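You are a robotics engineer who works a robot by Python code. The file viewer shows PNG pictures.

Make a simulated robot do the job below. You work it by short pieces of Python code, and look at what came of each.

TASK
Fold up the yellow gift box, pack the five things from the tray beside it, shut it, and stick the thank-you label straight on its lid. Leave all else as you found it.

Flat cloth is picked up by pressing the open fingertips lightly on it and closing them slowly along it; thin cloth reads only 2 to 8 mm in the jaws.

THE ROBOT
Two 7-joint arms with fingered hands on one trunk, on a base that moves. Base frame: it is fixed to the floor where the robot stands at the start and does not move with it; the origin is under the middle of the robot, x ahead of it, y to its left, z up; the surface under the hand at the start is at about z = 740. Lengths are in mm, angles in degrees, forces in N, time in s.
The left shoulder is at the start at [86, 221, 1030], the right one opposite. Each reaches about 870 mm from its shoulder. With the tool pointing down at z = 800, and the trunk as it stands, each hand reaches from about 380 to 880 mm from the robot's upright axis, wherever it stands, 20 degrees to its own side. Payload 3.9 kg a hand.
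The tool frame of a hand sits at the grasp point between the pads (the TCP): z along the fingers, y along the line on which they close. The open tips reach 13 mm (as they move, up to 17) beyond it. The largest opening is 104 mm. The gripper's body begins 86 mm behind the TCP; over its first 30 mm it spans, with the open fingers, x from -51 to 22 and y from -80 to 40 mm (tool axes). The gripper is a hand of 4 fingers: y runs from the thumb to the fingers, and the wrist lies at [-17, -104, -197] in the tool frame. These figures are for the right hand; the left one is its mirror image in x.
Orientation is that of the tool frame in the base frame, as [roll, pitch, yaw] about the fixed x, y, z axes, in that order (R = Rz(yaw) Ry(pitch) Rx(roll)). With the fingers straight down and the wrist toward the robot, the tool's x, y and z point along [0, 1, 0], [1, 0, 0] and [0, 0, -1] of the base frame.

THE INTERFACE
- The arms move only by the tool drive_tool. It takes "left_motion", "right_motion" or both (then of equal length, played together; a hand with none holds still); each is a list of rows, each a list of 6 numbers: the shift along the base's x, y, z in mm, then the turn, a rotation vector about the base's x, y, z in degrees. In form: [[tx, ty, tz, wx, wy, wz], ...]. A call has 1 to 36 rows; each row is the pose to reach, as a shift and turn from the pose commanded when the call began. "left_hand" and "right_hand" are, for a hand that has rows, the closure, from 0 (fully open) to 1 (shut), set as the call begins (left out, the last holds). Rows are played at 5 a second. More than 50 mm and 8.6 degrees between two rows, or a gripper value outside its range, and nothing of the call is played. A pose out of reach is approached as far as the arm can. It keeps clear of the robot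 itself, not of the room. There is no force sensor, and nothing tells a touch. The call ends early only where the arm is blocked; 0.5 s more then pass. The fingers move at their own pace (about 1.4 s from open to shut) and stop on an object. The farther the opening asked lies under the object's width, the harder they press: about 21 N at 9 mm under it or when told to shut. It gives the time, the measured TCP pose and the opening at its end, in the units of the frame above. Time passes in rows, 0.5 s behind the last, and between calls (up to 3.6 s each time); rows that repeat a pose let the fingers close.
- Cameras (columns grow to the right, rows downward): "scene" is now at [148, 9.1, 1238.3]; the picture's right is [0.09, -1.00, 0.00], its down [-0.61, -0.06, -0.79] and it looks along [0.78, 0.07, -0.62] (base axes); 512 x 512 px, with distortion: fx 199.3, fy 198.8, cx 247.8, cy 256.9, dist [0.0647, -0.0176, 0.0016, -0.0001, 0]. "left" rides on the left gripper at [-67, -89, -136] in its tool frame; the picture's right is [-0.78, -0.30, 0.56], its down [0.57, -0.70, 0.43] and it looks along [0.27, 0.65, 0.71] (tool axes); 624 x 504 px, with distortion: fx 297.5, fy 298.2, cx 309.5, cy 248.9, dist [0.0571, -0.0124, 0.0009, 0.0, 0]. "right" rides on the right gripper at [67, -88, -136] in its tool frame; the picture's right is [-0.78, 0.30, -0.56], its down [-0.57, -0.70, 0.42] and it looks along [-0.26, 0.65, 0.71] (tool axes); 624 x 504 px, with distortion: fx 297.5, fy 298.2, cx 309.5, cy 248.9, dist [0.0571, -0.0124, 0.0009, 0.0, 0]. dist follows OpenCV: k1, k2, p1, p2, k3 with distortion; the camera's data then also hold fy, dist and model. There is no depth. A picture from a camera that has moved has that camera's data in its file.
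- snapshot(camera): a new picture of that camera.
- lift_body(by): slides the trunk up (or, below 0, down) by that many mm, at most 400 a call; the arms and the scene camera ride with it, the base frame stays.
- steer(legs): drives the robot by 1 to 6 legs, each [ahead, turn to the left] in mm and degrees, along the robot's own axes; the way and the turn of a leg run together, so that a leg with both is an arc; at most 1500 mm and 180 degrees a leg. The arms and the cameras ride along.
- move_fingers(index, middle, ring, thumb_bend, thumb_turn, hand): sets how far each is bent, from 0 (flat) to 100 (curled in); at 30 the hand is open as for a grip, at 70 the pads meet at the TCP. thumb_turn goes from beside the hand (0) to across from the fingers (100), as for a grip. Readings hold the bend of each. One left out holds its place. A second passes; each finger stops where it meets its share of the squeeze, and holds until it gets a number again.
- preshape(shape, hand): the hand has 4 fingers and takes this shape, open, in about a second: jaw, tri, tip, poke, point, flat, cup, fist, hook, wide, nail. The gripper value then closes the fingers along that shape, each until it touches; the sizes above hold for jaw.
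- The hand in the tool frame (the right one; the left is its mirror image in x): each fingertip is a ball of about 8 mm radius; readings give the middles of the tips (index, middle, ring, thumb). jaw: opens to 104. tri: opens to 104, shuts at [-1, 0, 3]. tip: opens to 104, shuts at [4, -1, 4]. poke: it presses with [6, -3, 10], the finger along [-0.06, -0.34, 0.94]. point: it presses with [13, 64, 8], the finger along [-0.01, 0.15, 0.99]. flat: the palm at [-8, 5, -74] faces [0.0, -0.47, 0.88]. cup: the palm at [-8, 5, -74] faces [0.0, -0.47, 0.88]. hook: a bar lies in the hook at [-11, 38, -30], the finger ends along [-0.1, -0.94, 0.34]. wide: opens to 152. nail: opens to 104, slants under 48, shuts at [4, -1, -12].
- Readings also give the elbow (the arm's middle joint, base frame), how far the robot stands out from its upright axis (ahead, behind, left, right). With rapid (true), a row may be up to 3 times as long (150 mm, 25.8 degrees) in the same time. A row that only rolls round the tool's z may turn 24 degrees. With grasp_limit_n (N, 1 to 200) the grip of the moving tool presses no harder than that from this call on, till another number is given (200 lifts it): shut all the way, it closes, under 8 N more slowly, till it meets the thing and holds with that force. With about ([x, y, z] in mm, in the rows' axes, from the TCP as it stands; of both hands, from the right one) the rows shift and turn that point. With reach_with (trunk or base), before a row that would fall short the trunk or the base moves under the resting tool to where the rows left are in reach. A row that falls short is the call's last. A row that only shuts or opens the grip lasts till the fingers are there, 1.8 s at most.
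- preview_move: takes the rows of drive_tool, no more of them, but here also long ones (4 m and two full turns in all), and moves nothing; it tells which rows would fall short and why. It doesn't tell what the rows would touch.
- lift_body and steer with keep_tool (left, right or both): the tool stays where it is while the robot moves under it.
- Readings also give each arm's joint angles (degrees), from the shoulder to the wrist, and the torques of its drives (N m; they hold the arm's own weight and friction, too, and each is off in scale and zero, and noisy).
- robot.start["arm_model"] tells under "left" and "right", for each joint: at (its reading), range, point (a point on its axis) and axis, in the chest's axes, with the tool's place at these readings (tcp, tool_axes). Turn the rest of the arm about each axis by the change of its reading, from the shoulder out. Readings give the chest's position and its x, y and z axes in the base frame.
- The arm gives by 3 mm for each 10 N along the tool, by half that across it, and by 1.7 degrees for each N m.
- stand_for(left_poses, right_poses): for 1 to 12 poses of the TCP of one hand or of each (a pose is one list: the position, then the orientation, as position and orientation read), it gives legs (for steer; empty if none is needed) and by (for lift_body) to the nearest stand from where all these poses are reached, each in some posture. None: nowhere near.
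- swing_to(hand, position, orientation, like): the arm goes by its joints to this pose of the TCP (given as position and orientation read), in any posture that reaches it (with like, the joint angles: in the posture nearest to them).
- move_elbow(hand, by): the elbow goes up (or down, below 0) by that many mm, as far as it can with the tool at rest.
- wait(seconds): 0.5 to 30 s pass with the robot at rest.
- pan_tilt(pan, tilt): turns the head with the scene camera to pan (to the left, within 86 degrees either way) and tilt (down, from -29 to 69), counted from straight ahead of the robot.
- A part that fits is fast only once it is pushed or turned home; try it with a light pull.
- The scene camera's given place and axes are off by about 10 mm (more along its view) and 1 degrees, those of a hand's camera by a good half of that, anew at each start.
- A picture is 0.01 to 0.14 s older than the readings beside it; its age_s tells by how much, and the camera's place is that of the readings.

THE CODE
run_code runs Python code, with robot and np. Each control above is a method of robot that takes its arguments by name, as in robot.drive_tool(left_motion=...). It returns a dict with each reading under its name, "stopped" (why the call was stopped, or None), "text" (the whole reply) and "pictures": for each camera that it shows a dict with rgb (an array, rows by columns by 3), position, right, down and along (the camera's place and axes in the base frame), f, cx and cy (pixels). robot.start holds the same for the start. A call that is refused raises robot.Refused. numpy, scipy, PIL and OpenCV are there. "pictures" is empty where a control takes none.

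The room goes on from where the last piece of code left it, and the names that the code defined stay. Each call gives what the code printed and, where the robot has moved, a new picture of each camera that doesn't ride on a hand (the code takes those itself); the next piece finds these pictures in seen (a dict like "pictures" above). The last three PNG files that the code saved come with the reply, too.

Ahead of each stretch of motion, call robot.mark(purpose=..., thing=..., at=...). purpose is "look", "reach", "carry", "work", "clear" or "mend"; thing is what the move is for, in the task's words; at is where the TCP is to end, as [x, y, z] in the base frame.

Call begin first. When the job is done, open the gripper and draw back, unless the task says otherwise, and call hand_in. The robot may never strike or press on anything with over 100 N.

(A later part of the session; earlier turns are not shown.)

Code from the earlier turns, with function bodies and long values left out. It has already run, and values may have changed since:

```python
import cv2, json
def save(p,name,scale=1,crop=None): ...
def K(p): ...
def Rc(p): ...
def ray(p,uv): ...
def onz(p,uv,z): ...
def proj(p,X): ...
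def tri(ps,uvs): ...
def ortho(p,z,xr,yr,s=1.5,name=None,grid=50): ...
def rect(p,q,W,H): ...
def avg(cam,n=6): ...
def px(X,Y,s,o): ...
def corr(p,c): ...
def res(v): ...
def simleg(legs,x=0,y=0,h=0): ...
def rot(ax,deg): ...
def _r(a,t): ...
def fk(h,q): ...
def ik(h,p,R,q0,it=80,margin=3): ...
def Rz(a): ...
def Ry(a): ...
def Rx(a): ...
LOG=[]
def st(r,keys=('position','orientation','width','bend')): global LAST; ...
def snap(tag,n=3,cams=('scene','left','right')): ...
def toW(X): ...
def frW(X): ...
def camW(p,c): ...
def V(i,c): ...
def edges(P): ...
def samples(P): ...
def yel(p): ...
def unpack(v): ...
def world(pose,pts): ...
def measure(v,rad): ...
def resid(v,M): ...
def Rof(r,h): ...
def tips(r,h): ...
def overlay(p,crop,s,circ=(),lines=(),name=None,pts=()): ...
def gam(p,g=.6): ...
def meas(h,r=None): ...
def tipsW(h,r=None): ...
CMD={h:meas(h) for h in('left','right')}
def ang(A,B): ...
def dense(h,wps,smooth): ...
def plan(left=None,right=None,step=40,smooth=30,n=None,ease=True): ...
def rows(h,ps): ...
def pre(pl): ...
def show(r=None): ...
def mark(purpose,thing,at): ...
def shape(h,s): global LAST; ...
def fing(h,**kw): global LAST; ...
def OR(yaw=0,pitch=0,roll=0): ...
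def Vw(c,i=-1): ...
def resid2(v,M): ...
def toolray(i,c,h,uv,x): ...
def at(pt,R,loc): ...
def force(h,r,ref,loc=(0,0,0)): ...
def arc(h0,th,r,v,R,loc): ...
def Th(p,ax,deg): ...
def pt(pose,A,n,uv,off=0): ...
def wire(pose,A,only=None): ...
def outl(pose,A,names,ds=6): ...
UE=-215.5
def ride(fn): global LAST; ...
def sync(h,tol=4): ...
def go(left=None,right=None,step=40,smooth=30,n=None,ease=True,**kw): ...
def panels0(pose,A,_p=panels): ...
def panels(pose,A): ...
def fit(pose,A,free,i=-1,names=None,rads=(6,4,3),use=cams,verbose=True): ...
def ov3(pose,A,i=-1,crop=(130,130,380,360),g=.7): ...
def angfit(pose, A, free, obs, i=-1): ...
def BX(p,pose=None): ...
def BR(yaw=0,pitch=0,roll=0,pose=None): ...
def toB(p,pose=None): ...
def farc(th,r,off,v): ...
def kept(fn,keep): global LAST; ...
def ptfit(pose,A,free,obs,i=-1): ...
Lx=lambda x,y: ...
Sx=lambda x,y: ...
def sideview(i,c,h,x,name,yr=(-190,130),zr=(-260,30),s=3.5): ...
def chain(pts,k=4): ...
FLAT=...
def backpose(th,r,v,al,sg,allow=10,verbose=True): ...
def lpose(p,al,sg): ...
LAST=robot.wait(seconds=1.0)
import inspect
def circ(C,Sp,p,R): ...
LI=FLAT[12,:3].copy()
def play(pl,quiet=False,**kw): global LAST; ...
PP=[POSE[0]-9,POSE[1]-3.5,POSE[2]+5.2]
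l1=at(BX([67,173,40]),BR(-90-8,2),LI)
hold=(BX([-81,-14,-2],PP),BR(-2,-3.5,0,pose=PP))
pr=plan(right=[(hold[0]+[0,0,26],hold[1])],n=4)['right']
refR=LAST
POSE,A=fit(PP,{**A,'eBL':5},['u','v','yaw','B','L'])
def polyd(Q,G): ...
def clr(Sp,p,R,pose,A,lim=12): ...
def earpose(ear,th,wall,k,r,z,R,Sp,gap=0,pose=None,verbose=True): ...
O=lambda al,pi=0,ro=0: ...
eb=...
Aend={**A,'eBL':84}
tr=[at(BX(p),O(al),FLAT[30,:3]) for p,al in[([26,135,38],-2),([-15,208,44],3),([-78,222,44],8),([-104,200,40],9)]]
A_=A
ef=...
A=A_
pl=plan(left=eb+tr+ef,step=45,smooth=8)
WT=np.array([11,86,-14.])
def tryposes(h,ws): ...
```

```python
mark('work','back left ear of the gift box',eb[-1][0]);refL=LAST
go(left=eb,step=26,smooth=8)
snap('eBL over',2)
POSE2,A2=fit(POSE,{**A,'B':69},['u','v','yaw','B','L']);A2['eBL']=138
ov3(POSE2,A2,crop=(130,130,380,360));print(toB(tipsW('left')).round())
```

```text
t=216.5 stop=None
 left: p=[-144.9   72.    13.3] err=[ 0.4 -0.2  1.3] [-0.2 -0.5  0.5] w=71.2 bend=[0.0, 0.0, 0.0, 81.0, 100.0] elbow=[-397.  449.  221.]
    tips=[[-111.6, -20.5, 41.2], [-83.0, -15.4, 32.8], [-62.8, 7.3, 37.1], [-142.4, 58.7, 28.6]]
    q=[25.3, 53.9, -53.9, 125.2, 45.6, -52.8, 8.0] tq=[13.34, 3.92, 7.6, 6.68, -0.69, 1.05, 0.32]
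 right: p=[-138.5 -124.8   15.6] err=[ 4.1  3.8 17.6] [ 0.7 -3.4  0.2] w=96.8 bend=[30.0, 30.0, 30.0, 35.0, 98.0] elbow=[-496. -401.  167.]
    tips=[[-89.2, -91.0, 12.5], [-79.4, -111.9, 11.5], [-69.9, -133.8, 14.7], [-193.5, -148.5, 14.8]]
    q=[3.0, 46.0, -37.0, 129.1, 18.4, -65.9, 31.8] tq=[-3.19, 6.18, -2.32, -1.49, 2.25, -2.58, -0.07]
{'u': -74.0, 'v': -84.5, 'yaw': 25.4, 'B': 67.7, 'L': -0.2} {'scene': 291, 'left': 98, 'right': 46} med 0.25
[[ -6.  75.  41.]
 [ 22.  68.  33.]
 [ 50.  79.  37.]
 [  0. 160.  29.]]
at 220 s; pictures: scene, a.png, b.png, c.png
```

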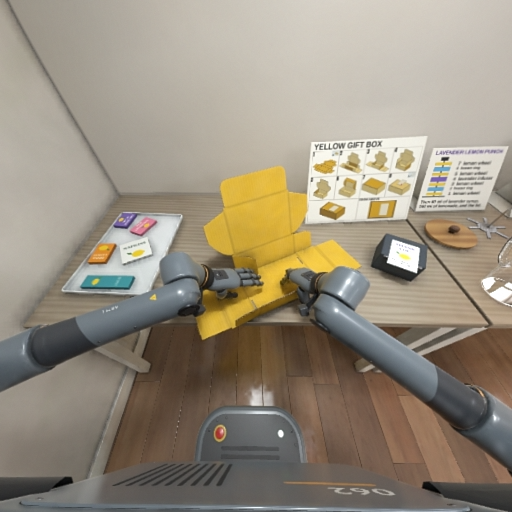

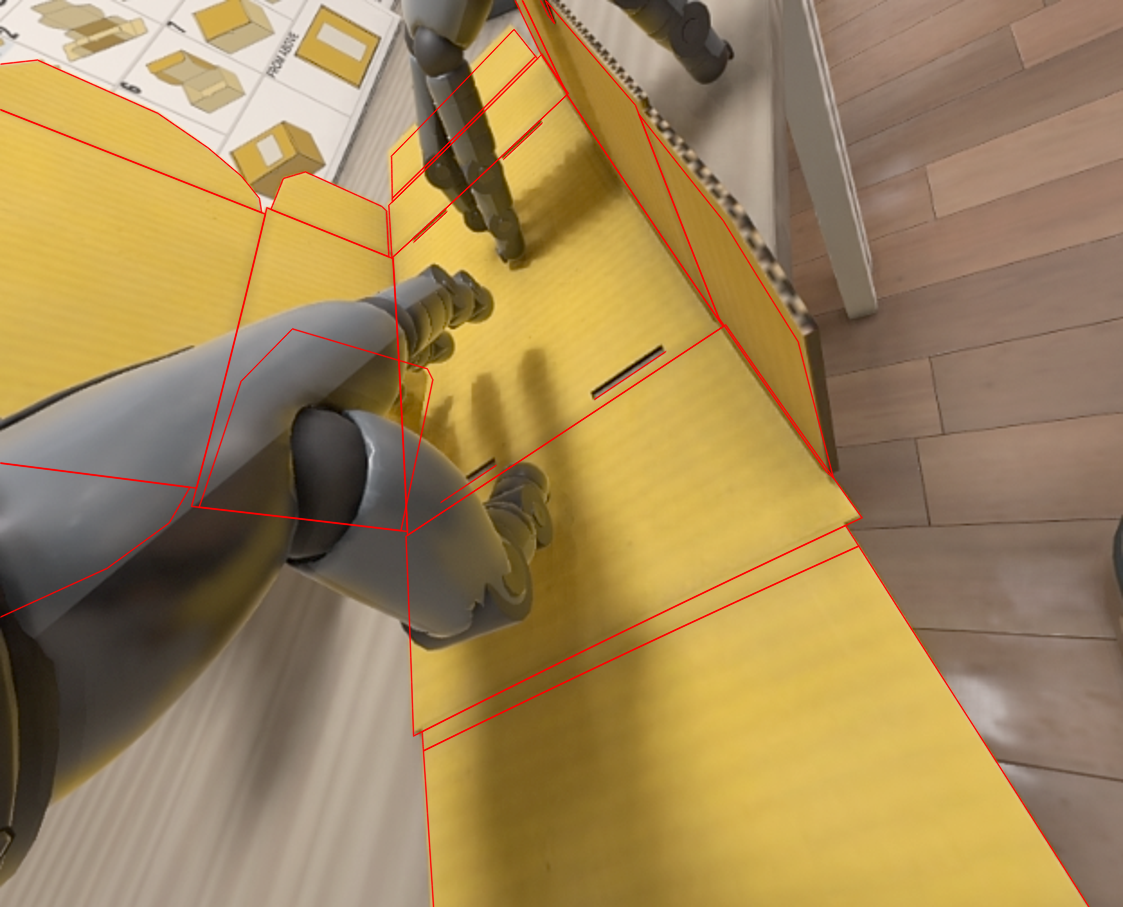

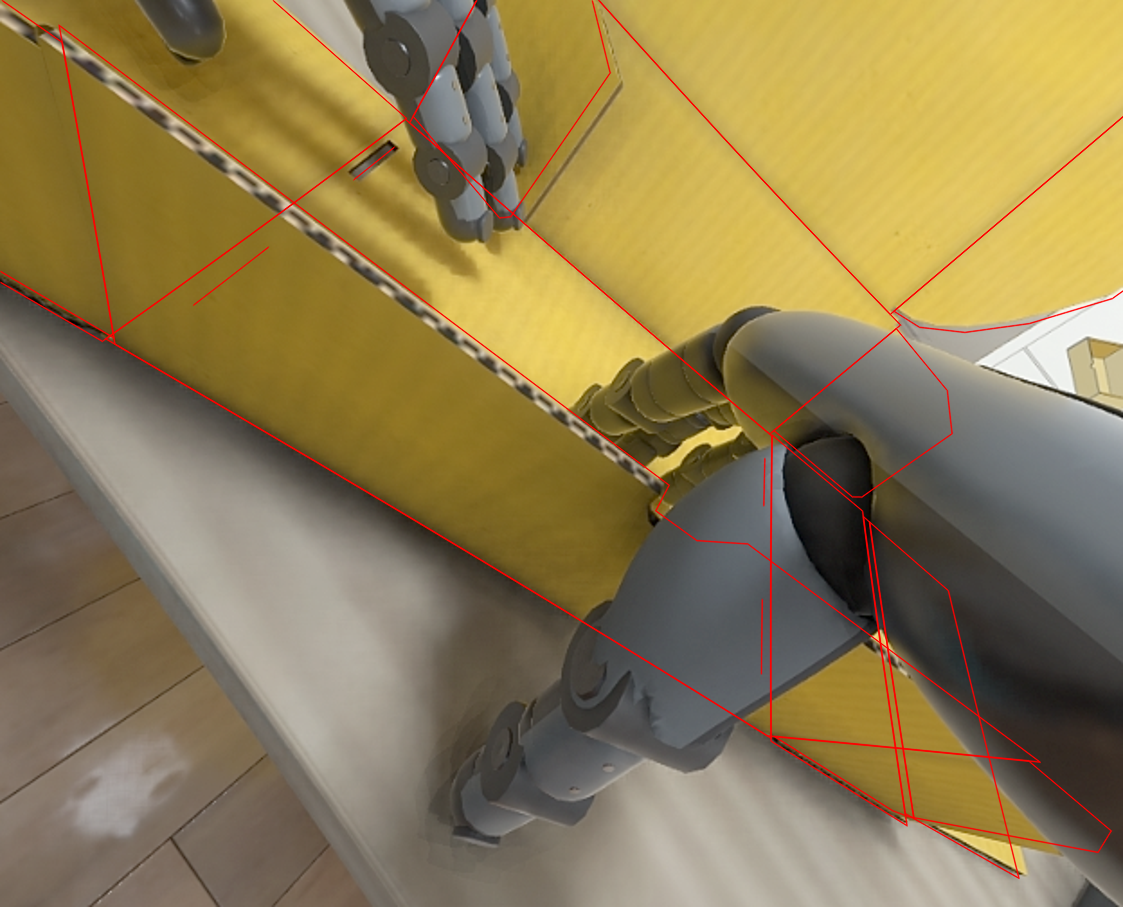

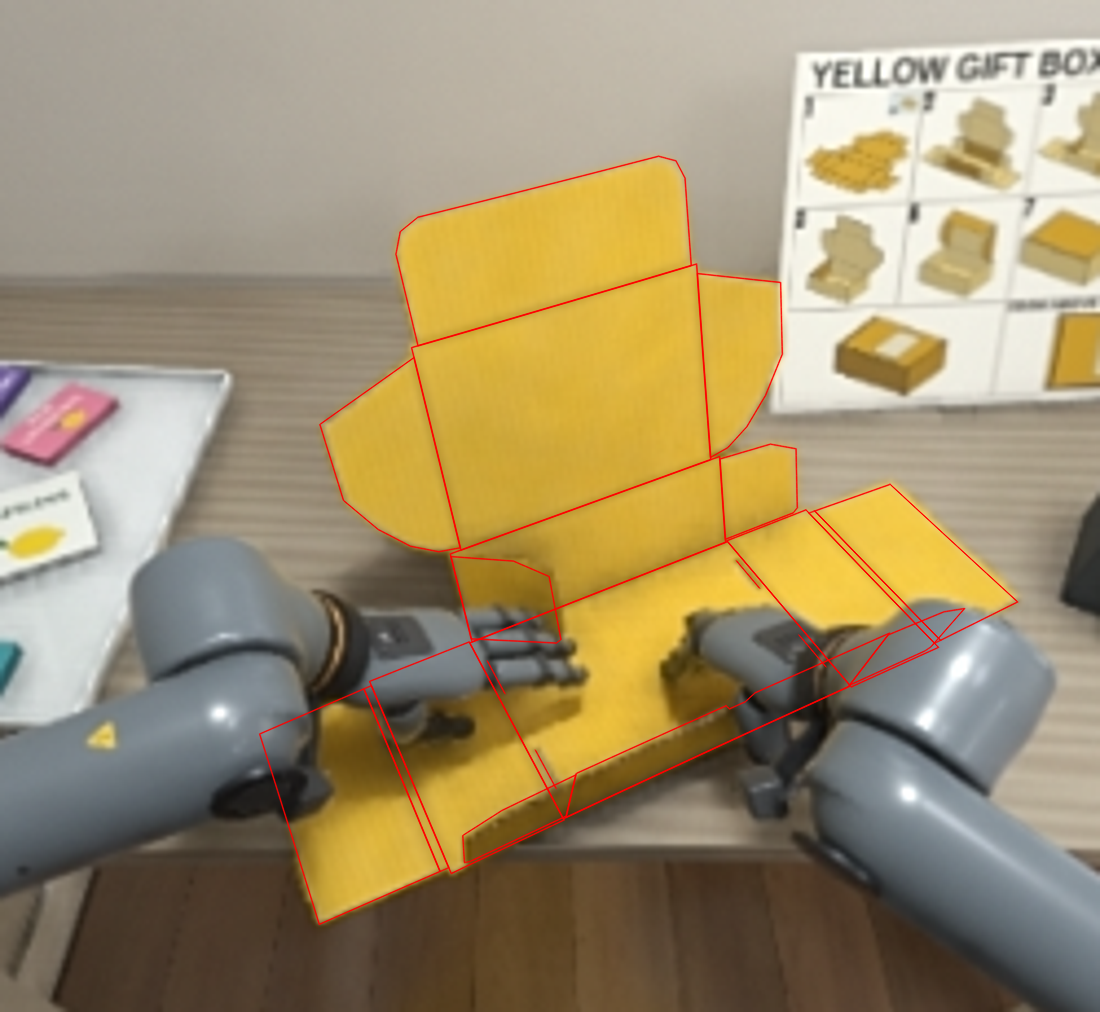

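```python
POSE=POSE2
tr=[at(BX(p),O(al),FLAT[30,:3]) for p,al in[([30,105,36],-3),([20,145,40],-1),([-15,208,44],3),([-78,222,44],8),([-104,200,40],9)]]
A_=A;A=Aend
ef=[earpose('eFL',th,w,k,r,z,O(al),FLAT,gap=g,verbose=False) for th,w,k,r,z,al,g in[(0,84,30,58,38,9,6),(30,88,30,56,36,6,0),(58,87,30,60,36,3,0),(78,85,21,50,34,1,0),(95,83,21,62,34,0,0),(118,79,12,52,38,-2,0),(140,74,12,55,38,-3,0)]]
A=A_
mark('reach','front left ear of the gift box',ef[0][0])
go(left=tr+ef[:1],step=38,smooth=15,quiet=True)
snap('eBL released',1)
mark('work','front left ear of the gift box',ef[-1][0])
go(left=ef[1:],step=26,smooth=8)
snap('eFL over',2)
POSE2,A2=fit(POSE,{**A,'B':77,'eBL':84},['u','v','yaw','B','L']);A2.update(eFL=138,F=74)
ov3(POSE2,A2,crop=(130,130,380,360));print(toB(tipsW('left')).round())
overlay(gam(V(-2,'left'),.7),(0,0,624,504),1.8,lines=wire(POSE,{**A,'eBL':84}),name='a.png');
```

```text
t=228.6 stop=None
 left: p=[-182.8   60.7   12.9] err=[-1.  -2.1 -1.1] [-0.2 -0.1  0.7] w=70.7 bend=[0.0, 0.0, 0.0, 81.0, 100.0] elbow=[-292.  434.  413.]
    tips=[[-150.5, -32.3, 40.6], [-121.9, -27.6, 32.0], [-101.5, -5.2, 36.2], [-180.4, 47.3, 28.2]]
    q=[82.0, 64.0, -121.4, 126.6, 11.4, -20.7, 70.8] tq=[15.86, 3.3, 7.15, 3.34, -0.57, 0.3, 0.34]
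 right: p=[-138.5 -124.8   15.3] err=[ 4.1  3.8 17.3] [ 0.7 -3.4  0.2] w=96.7 bend=[30.0, 30.0, 30.0, 35.0, 98.0] elbow=[-496. -400.  168.]
    tips=[[-89.2, -91.0, 12.2], [-79.4, -111.9, 11.2], [-69.9, -133.8, 14.4], [-193.5, -148.5, 14.5]]
    q=[2.9, 46.0, -37.1, 128.9, 18.2, -65.6, 31.8] tq=[-2.3, 5.41, -1.95, -1.7, 2.25, -2.61, 0.0]
{'u': -72.3, 'v': -86.2, 'yaw': 25.7, 'B': 55.6, 'L': 10.2} {'scene': 259, 'left': 198, 'right': 38} med 0.5
[[-47.  80.  41.]
 [-19.  72.  32.]
 [  9.  83.  36.]
 [-39. 165.  28.]]
at 232 s; pictures: scene, b.png, c.png, a.png
```

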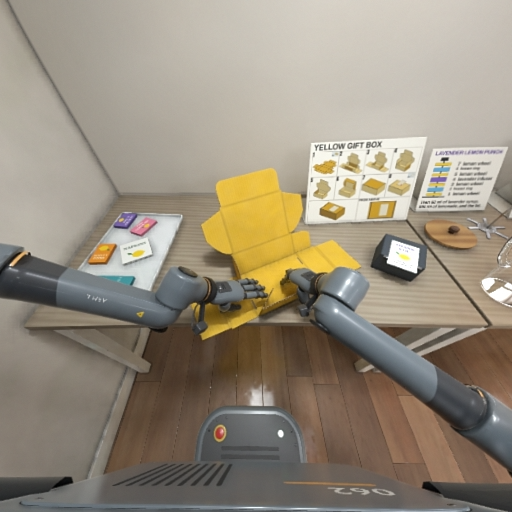

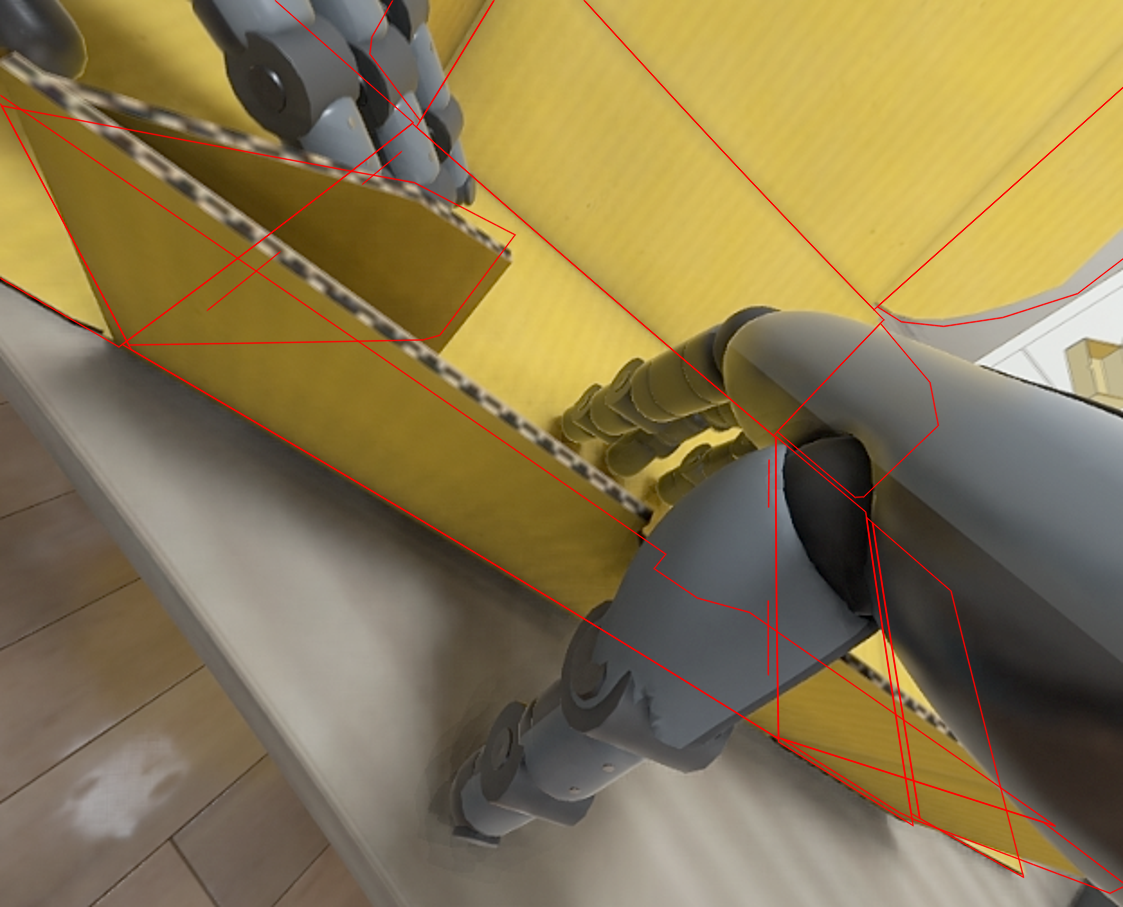

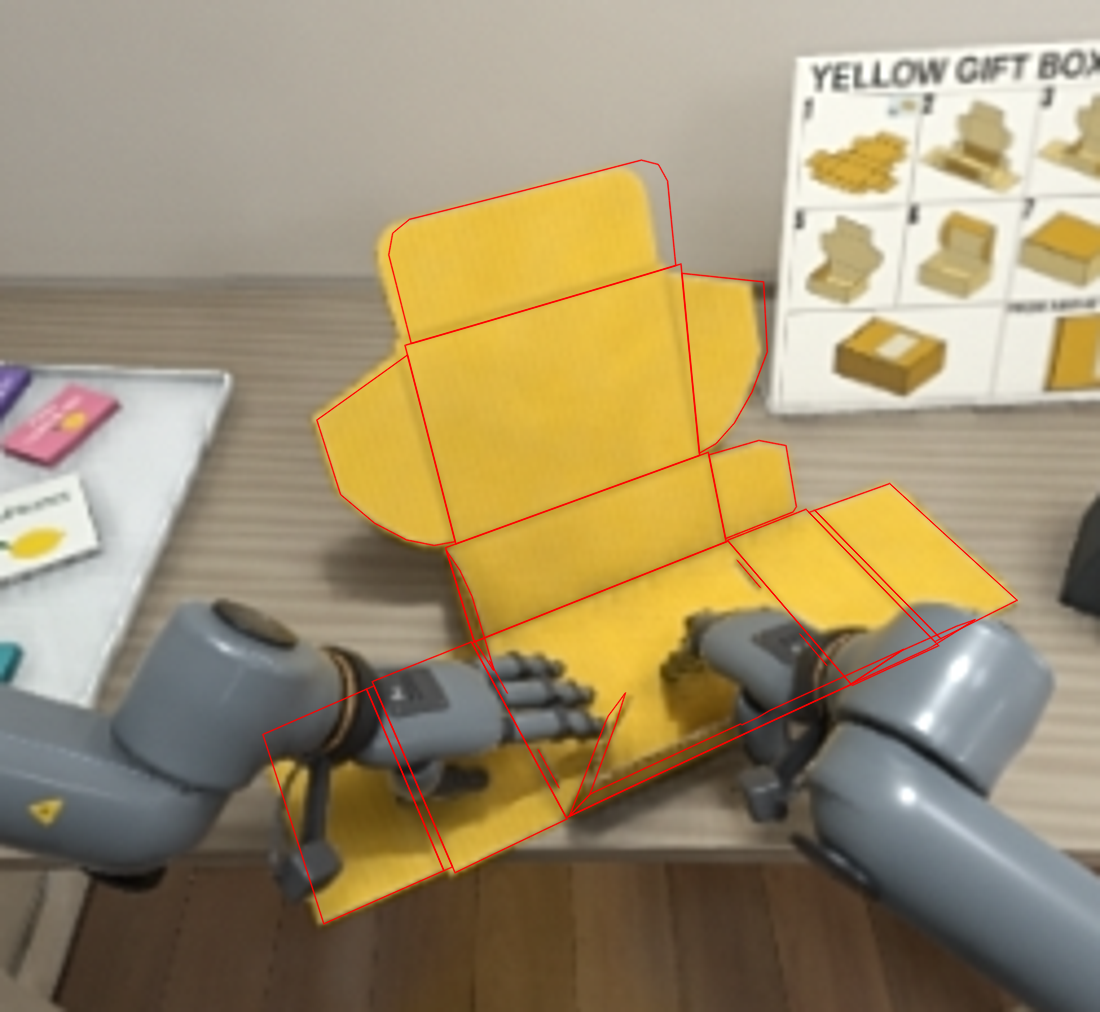

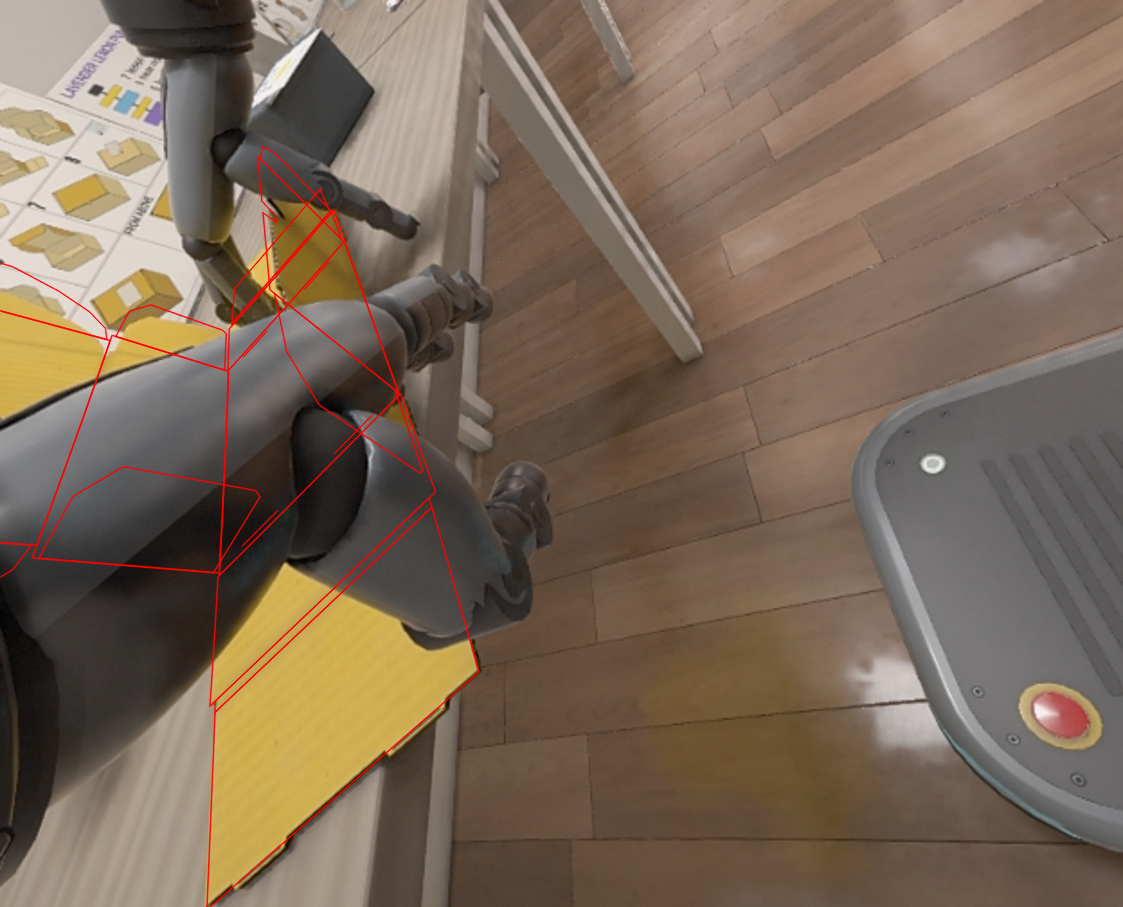

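```python
for i in(-3,-2,-1):
    for b0 in(58,66):
        print(LOG[i]['tag'],end=' ');p_,a_=fit(POSE,{**A,'B':b0,'L':-3,'eBL':84},['B','L'],i=i,names=['B','L','T','wR','eBR','wL'],rads=(8,5,3))
ov3(POSE,{**a_,'eFL':141,'F':79},crop=(130,130,380,360))
```

```text
eBL over {'B': 67.6, 'L': -0.1} {'scene': 145, 'left': 35, 'right': 10} med 0.23
eBL over {'B': 67.6, 'L': -0.1} {'scene': 145, 'left': 35, 'right': 10} med 0.23
eBL released {'B': 64.6, 'L': 0.1} {'scene': 149, 'left': 25, 'right': 13} med 0.24
eBL released {'B': 64.6, 'L': 0.1} {'scene': 149, 'left': 25, 'right': 13} med 0.24
eFL over {'B': 55.7, 'L': 1.6} {'scene': 150, 'left': 36, 'right': 20} med 0.26
eFL over {'B': 55.8, 'L': 1.5} {'scene': 150, 'left': 36, 'right': 20} med 0.26
at 232 s; pictures: a.png, b.png, c.png
```

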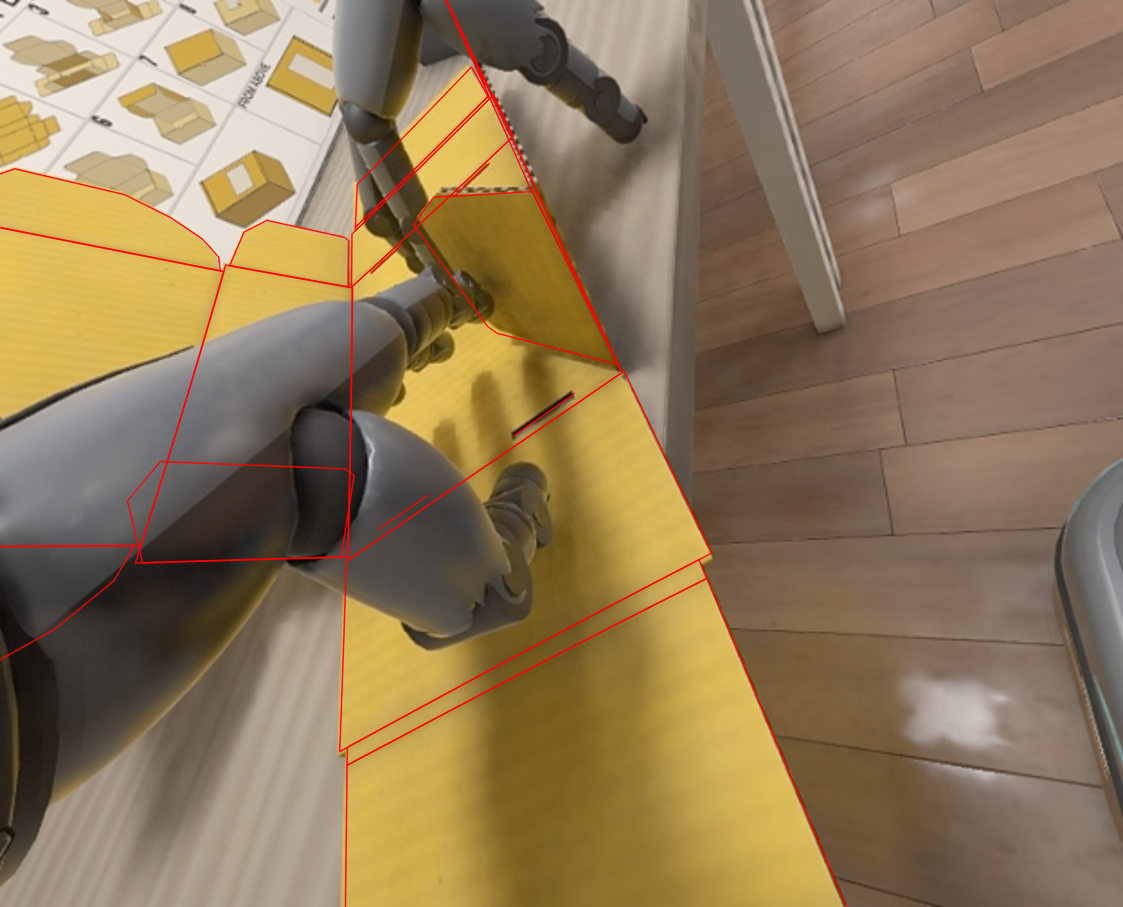

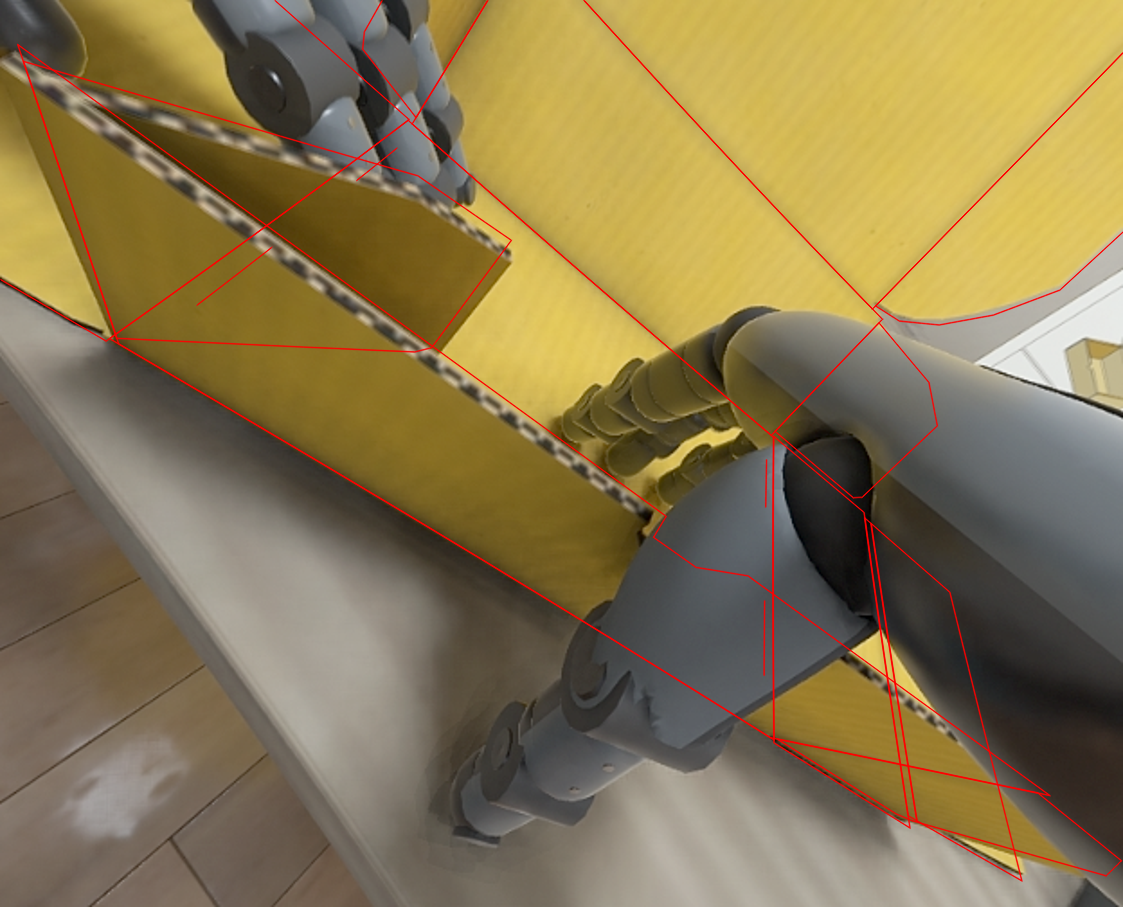

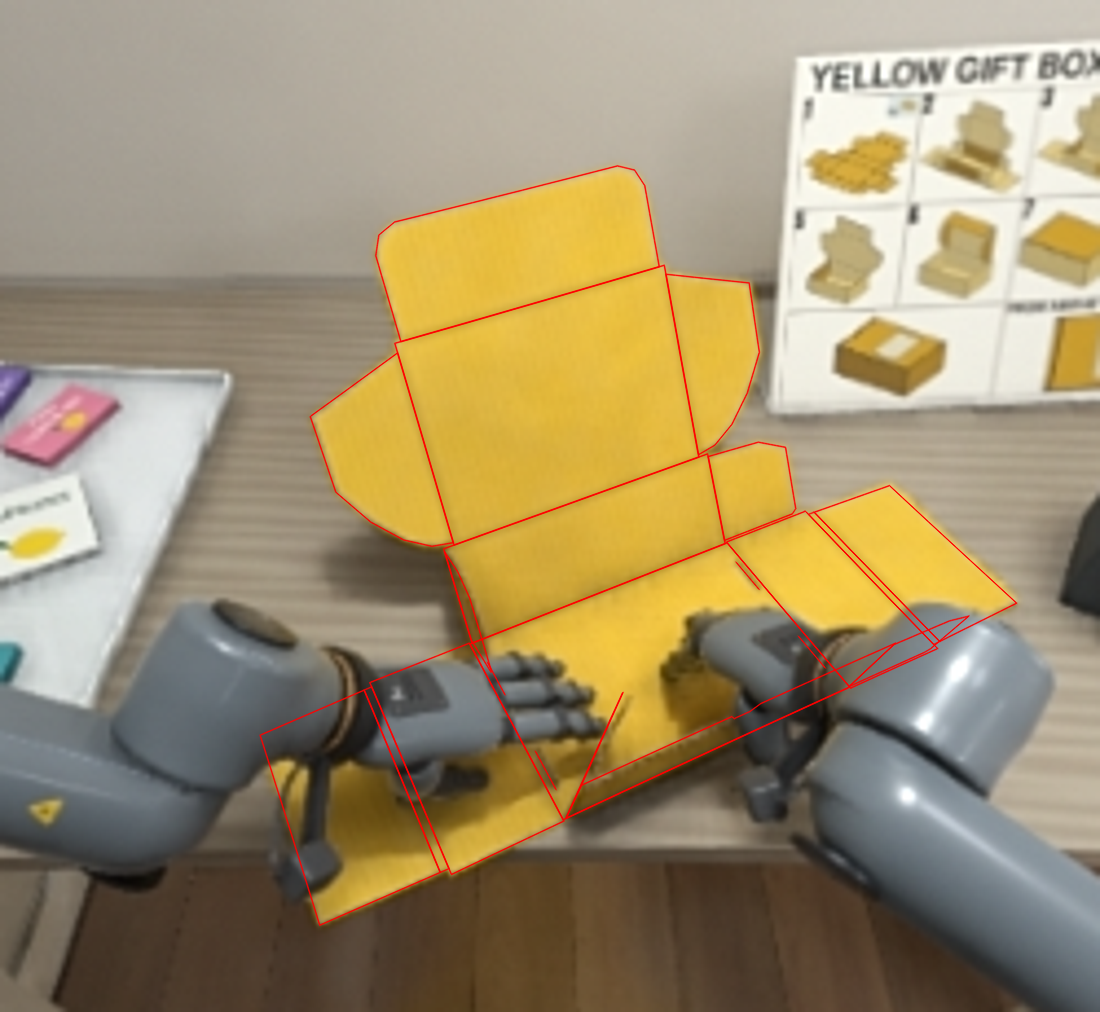

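```python
snap('creep?',1)
for i in(-2,-1):
    print(LOG[i]['tag'],end=' ');p_,a_=fit(POSE,{**A,'B':56,'L':1,'eBL':84},['B','L'],i=i,names=['B','L','T','wR','eBR','wL'],rads=(8,5,3))
overlay(V(-1,'scene'),(190,220,330,350),8,name='c.png');
```

```text
eFL over {'B': 55.7, 'L': 1.6} {'scene': 150, 'left': 36, 'right': 20} med 0.26
creep? {'B': 55.7, 'L': 1.7} {'scene': 150, 'left': 35, 'right': 20} med 0.26
at 235 s; pictures: c.png
```

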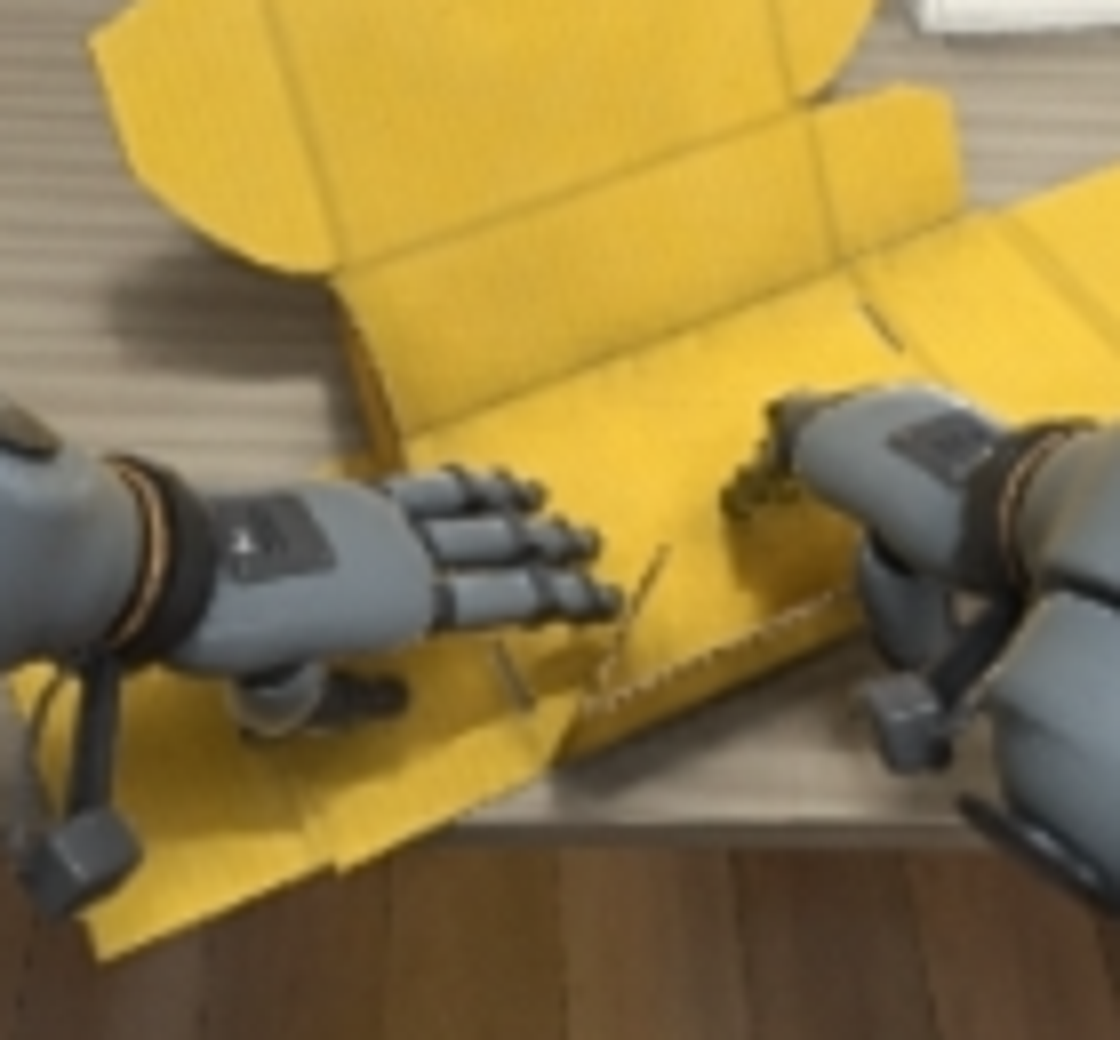

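```python
A.update(B=55.7,L=1.6,eBL=80,eFL=84,F=80)
wl=[at(BX(p),O(al,pi),LI) for p,al,pi in[([-51,105,36],-2,-2),([-53,135,31],0,-5),([-48,163,24],2,-7)]]
hl=at(BX([-47,165,-5]),O(2,-9),LI)
for ps in wl:print(clr(FLAT,*ps,POSE,A))
mark('reach','left flap of the gift box, to hold it',hl[0])
pl=plan(left=wl+[hl],step=18,smooth=8);print(pre(pl)[:60]);assert pre(pl).startswith('every')
refL=LAST
play(pl)
snap('left holds',2)
print(force('left',LAST,refL,LI),toB(tipsW('left')).round())
POSE,A=fit(POSE,A,['u','v','yaw','B','L'])
ov3(POSE,A,crop=(130,130,380,360))
```

```text
{'eFL': (7, -9.5)}
{'eFL': (21, -6.3)}
{'oL': (21, 9.5), 'table': (21, 11.1)}
every row is in reach
left fingertips at the last pose, as n
t=238.4 stop=None
 left: p=[-211.2  142.3   -4.9] err=[0.4 0.6 8.7] [-2.  -1.5  0.2] w=68.6 bend=[0.0, 0.0, 0.0, 83.0, 100.0] elbow=[-320.  451.  447.]
    tips=[[-187.1, 44.3, 10.9], [-156.8, 45.5, 6.4], [-136.7, 67.2, 8.5], [-210.6, 124.1, 11.3]]
    q=[90.1, 71.2, -135.8, 129.9, 15.9, -14.4, 58.1] tq=[7.85, 0.93, 0.91, 1.59, 0.02, -0.68, 0.37]
 right: p=[-139.  -125.8   14.1] err=[ 3.5  2.9 16.1] [ 0.5 -3.3 -0. ] w=96.9 bend=[30.0, 30.0, 30.0, 35.0, 98.0] elbow=[-493. -400.  170.]
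    tips=[[-89.6, -92.1, 10.7], [-78.4, -112.5, 10.4], [-70.5, -135.0, 13.1], [-194.1, -149.2, 13.5]]
    q=[2.9, 45.9, -37.2, 128.6, 18.2, -65.7, 31.9] tq=[-2.64, 4.48, -2.36, -0.7, 2.34, -2.4, -0.04]
[ 0.2  4.7 16.5] [[-47. 165.  11.]
 [-19. 153.   6.]
 [  9. 164.   8.]
 [-34. 247.  11.]]
{'u': -74.7, 'v': -84.6, 'yaw': 25.4, 'B': 56.4, 'L': 1.1} {'scene': 297, 'left': 95, 'right': 70} med 0.27
at 242 s; pictures: scene, a.png, b.png, c.png
```

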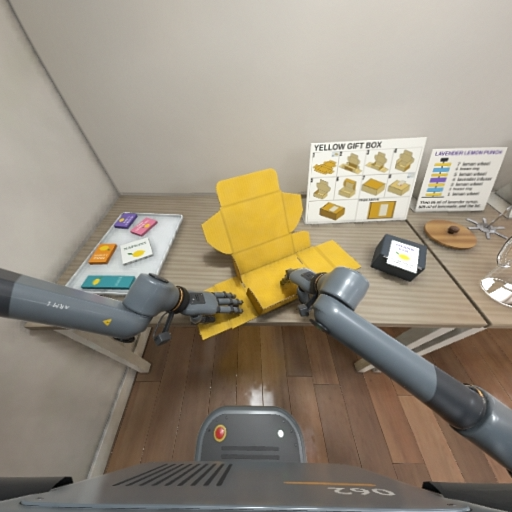

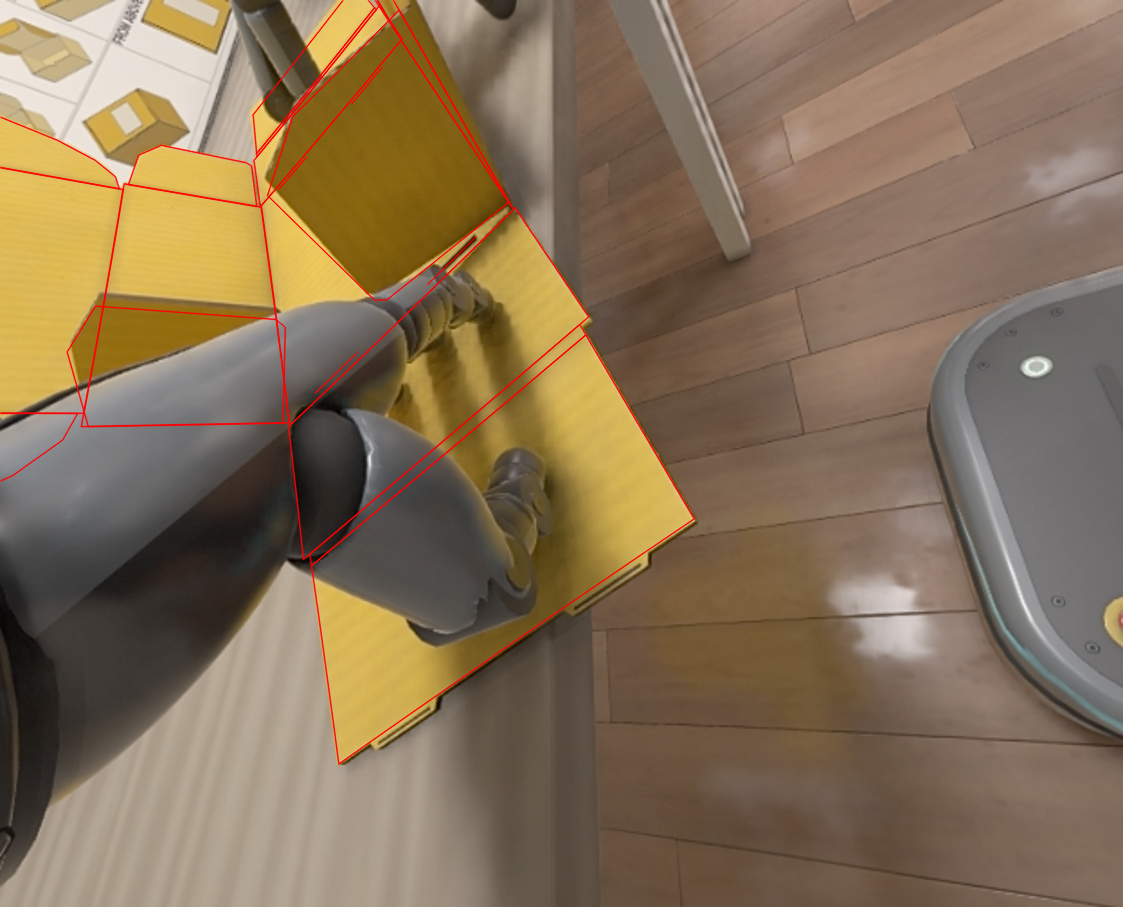

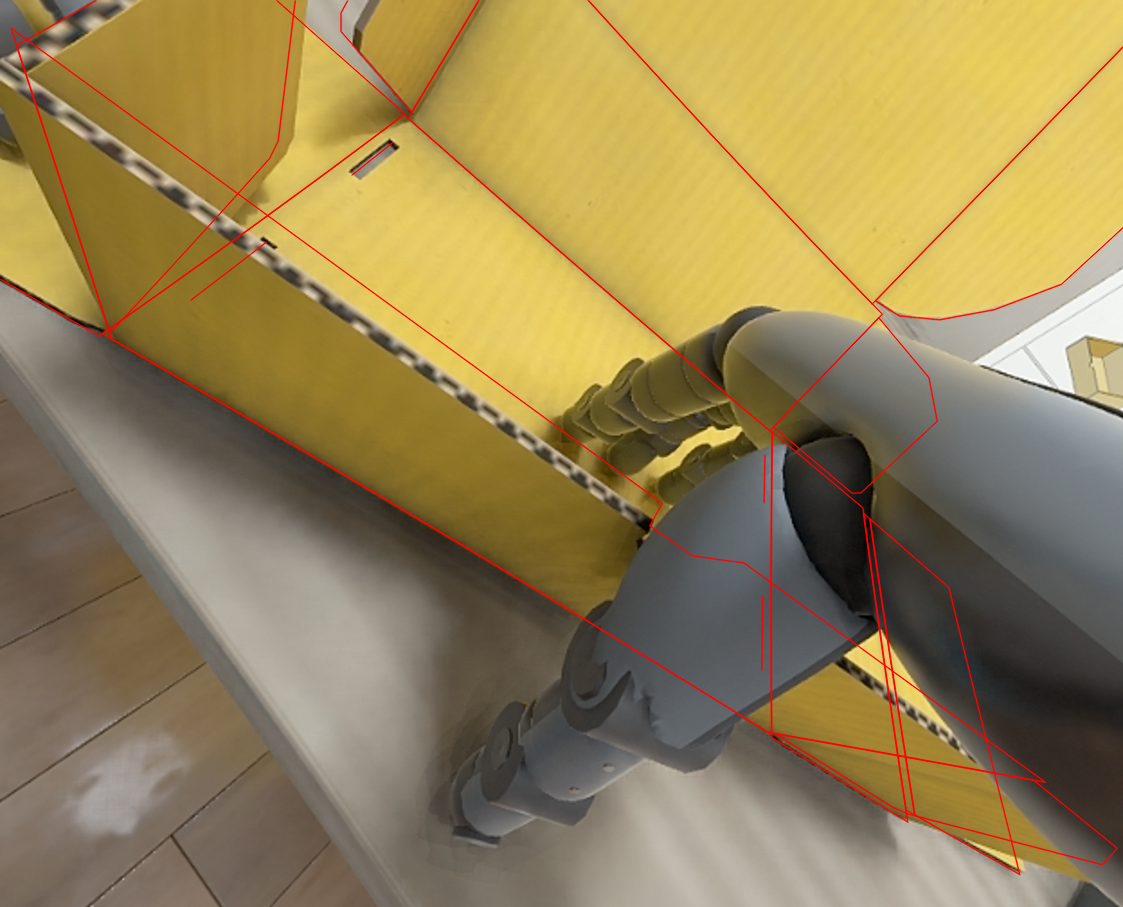

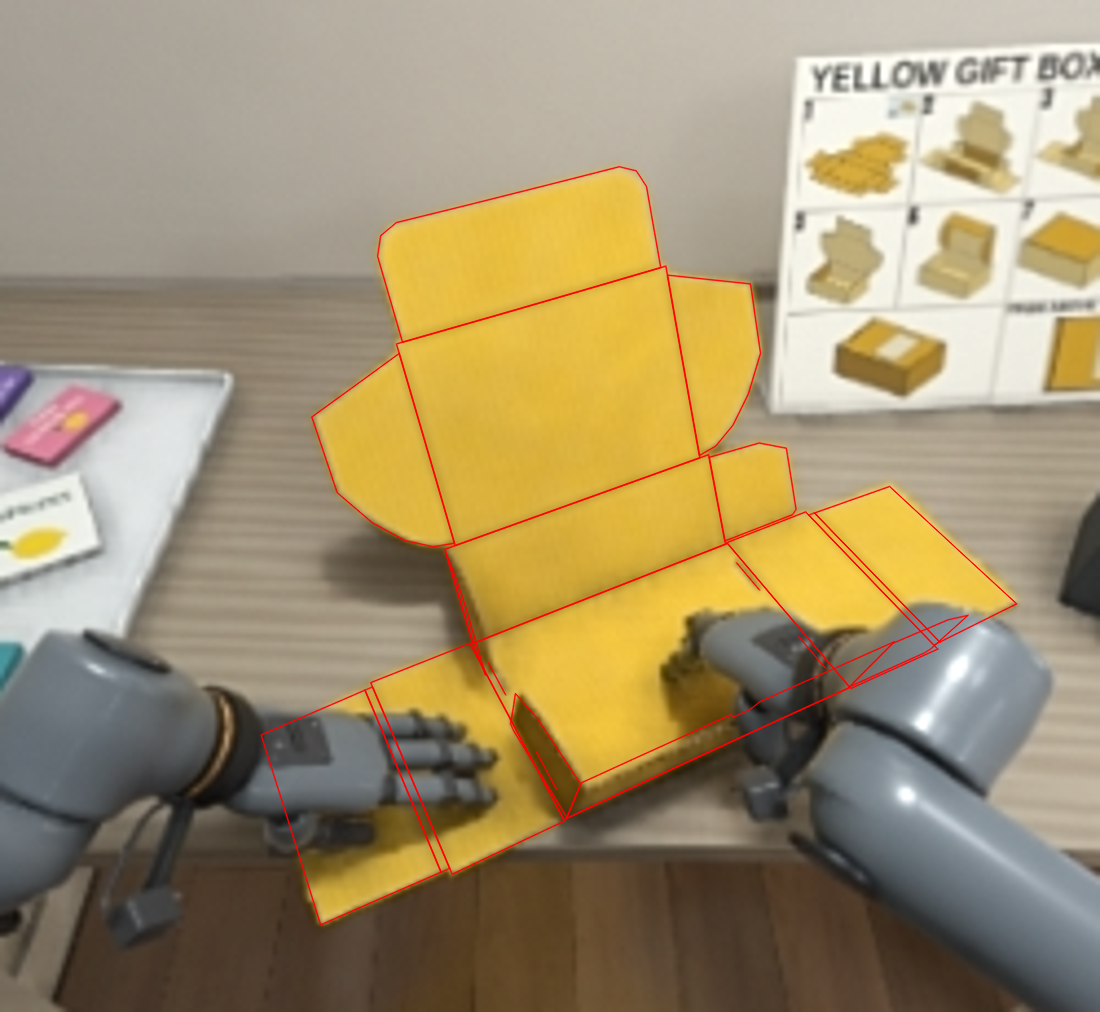

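```python
A.update(F=77.5,eBL=85,eFL=85)
RT=np.array([0,-60,1.]);R0=BR(0,0,0)
w=[(CMD['right'][0]+[0,0,24],BR(-1,-1,0)),at(BX([-118,-38,62]),R0,RT),at(BX([-104,-48,66]),R0,RT),at(BX([-90,-52,67]),R0,RT)]
mark('mend','front wall of the gift box',w[-1][0])
go(right=w,step=22,smooth=12,quiet=True)
snap('F pushed',1)
w=[at(BX([-100,-62,92]),R0,RT),at(BX([-85,-95,112]),R0,RT)]
mark('reach','back right ear of the gift box',w[-1][0])
go(right=w,step=28,smooth=12)
snap('F after',2)
for i,n_ in((-2,'a.png'),(-1,'b.png')):
    overlay(gam(V(i,'left'),.7),(100,0,400,260),3.6,lines=wire(POSE,{**A,'F':90 if i==-2 else 84}),name=n_)
overlay(gam(V(-1,'right'),.7),(0,0,624,504),1.8,lines=wire(POSE,{**A,'F':84}),name='c.png');
```

```text
t=248.6 stop=None
 left: p=[-209.5  141.1   -6. ] err=[ 2.1 -0.6  7.6] [-2.2 -1.6  0.1] w=67.1 bend=[0.0, 0.0, 0.0, 83.0, 100.0] elbow=[-323.  455.  447.]
    tips=[[-185.6, 43.1, 10.3], [-153.4, 42.8, 7.1], [-135.3, 65.9, 7.9], [-208.8, 121.4, 11.0]]
    q=[89.4, 71.6, -135.2, 129.8, 15.3, -14.4, 58.1] tq=[9.22, 1.77, 0.69, 1.31, 0.09, -1.2, 0.36]
 right: p=[ -56.2 -180.7  115.1] err=[0.3 0.4 2.1] [-0.   0.3  0.2] w=96.5 bend=[30.0, 30.0, 30.0, 36.0, 97.0] elbow=[-428. -419.  215.]
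    tips=[[-8.6, -144.7, 111.9], [2.2, -164.6, 110.2], [12.7, -186.6, 113.5], [-110.1, -206.8, 114.5]]
    q=[17.4, 52.0, -23.1, 123.5, 45.5, -72.4, 21.0] tq=[10.06, 6.65, 8.62, 4.52, -1.09, 0.74, 0.09]
at 252 s; pictures: scene, a.png, b.png, c.png
```

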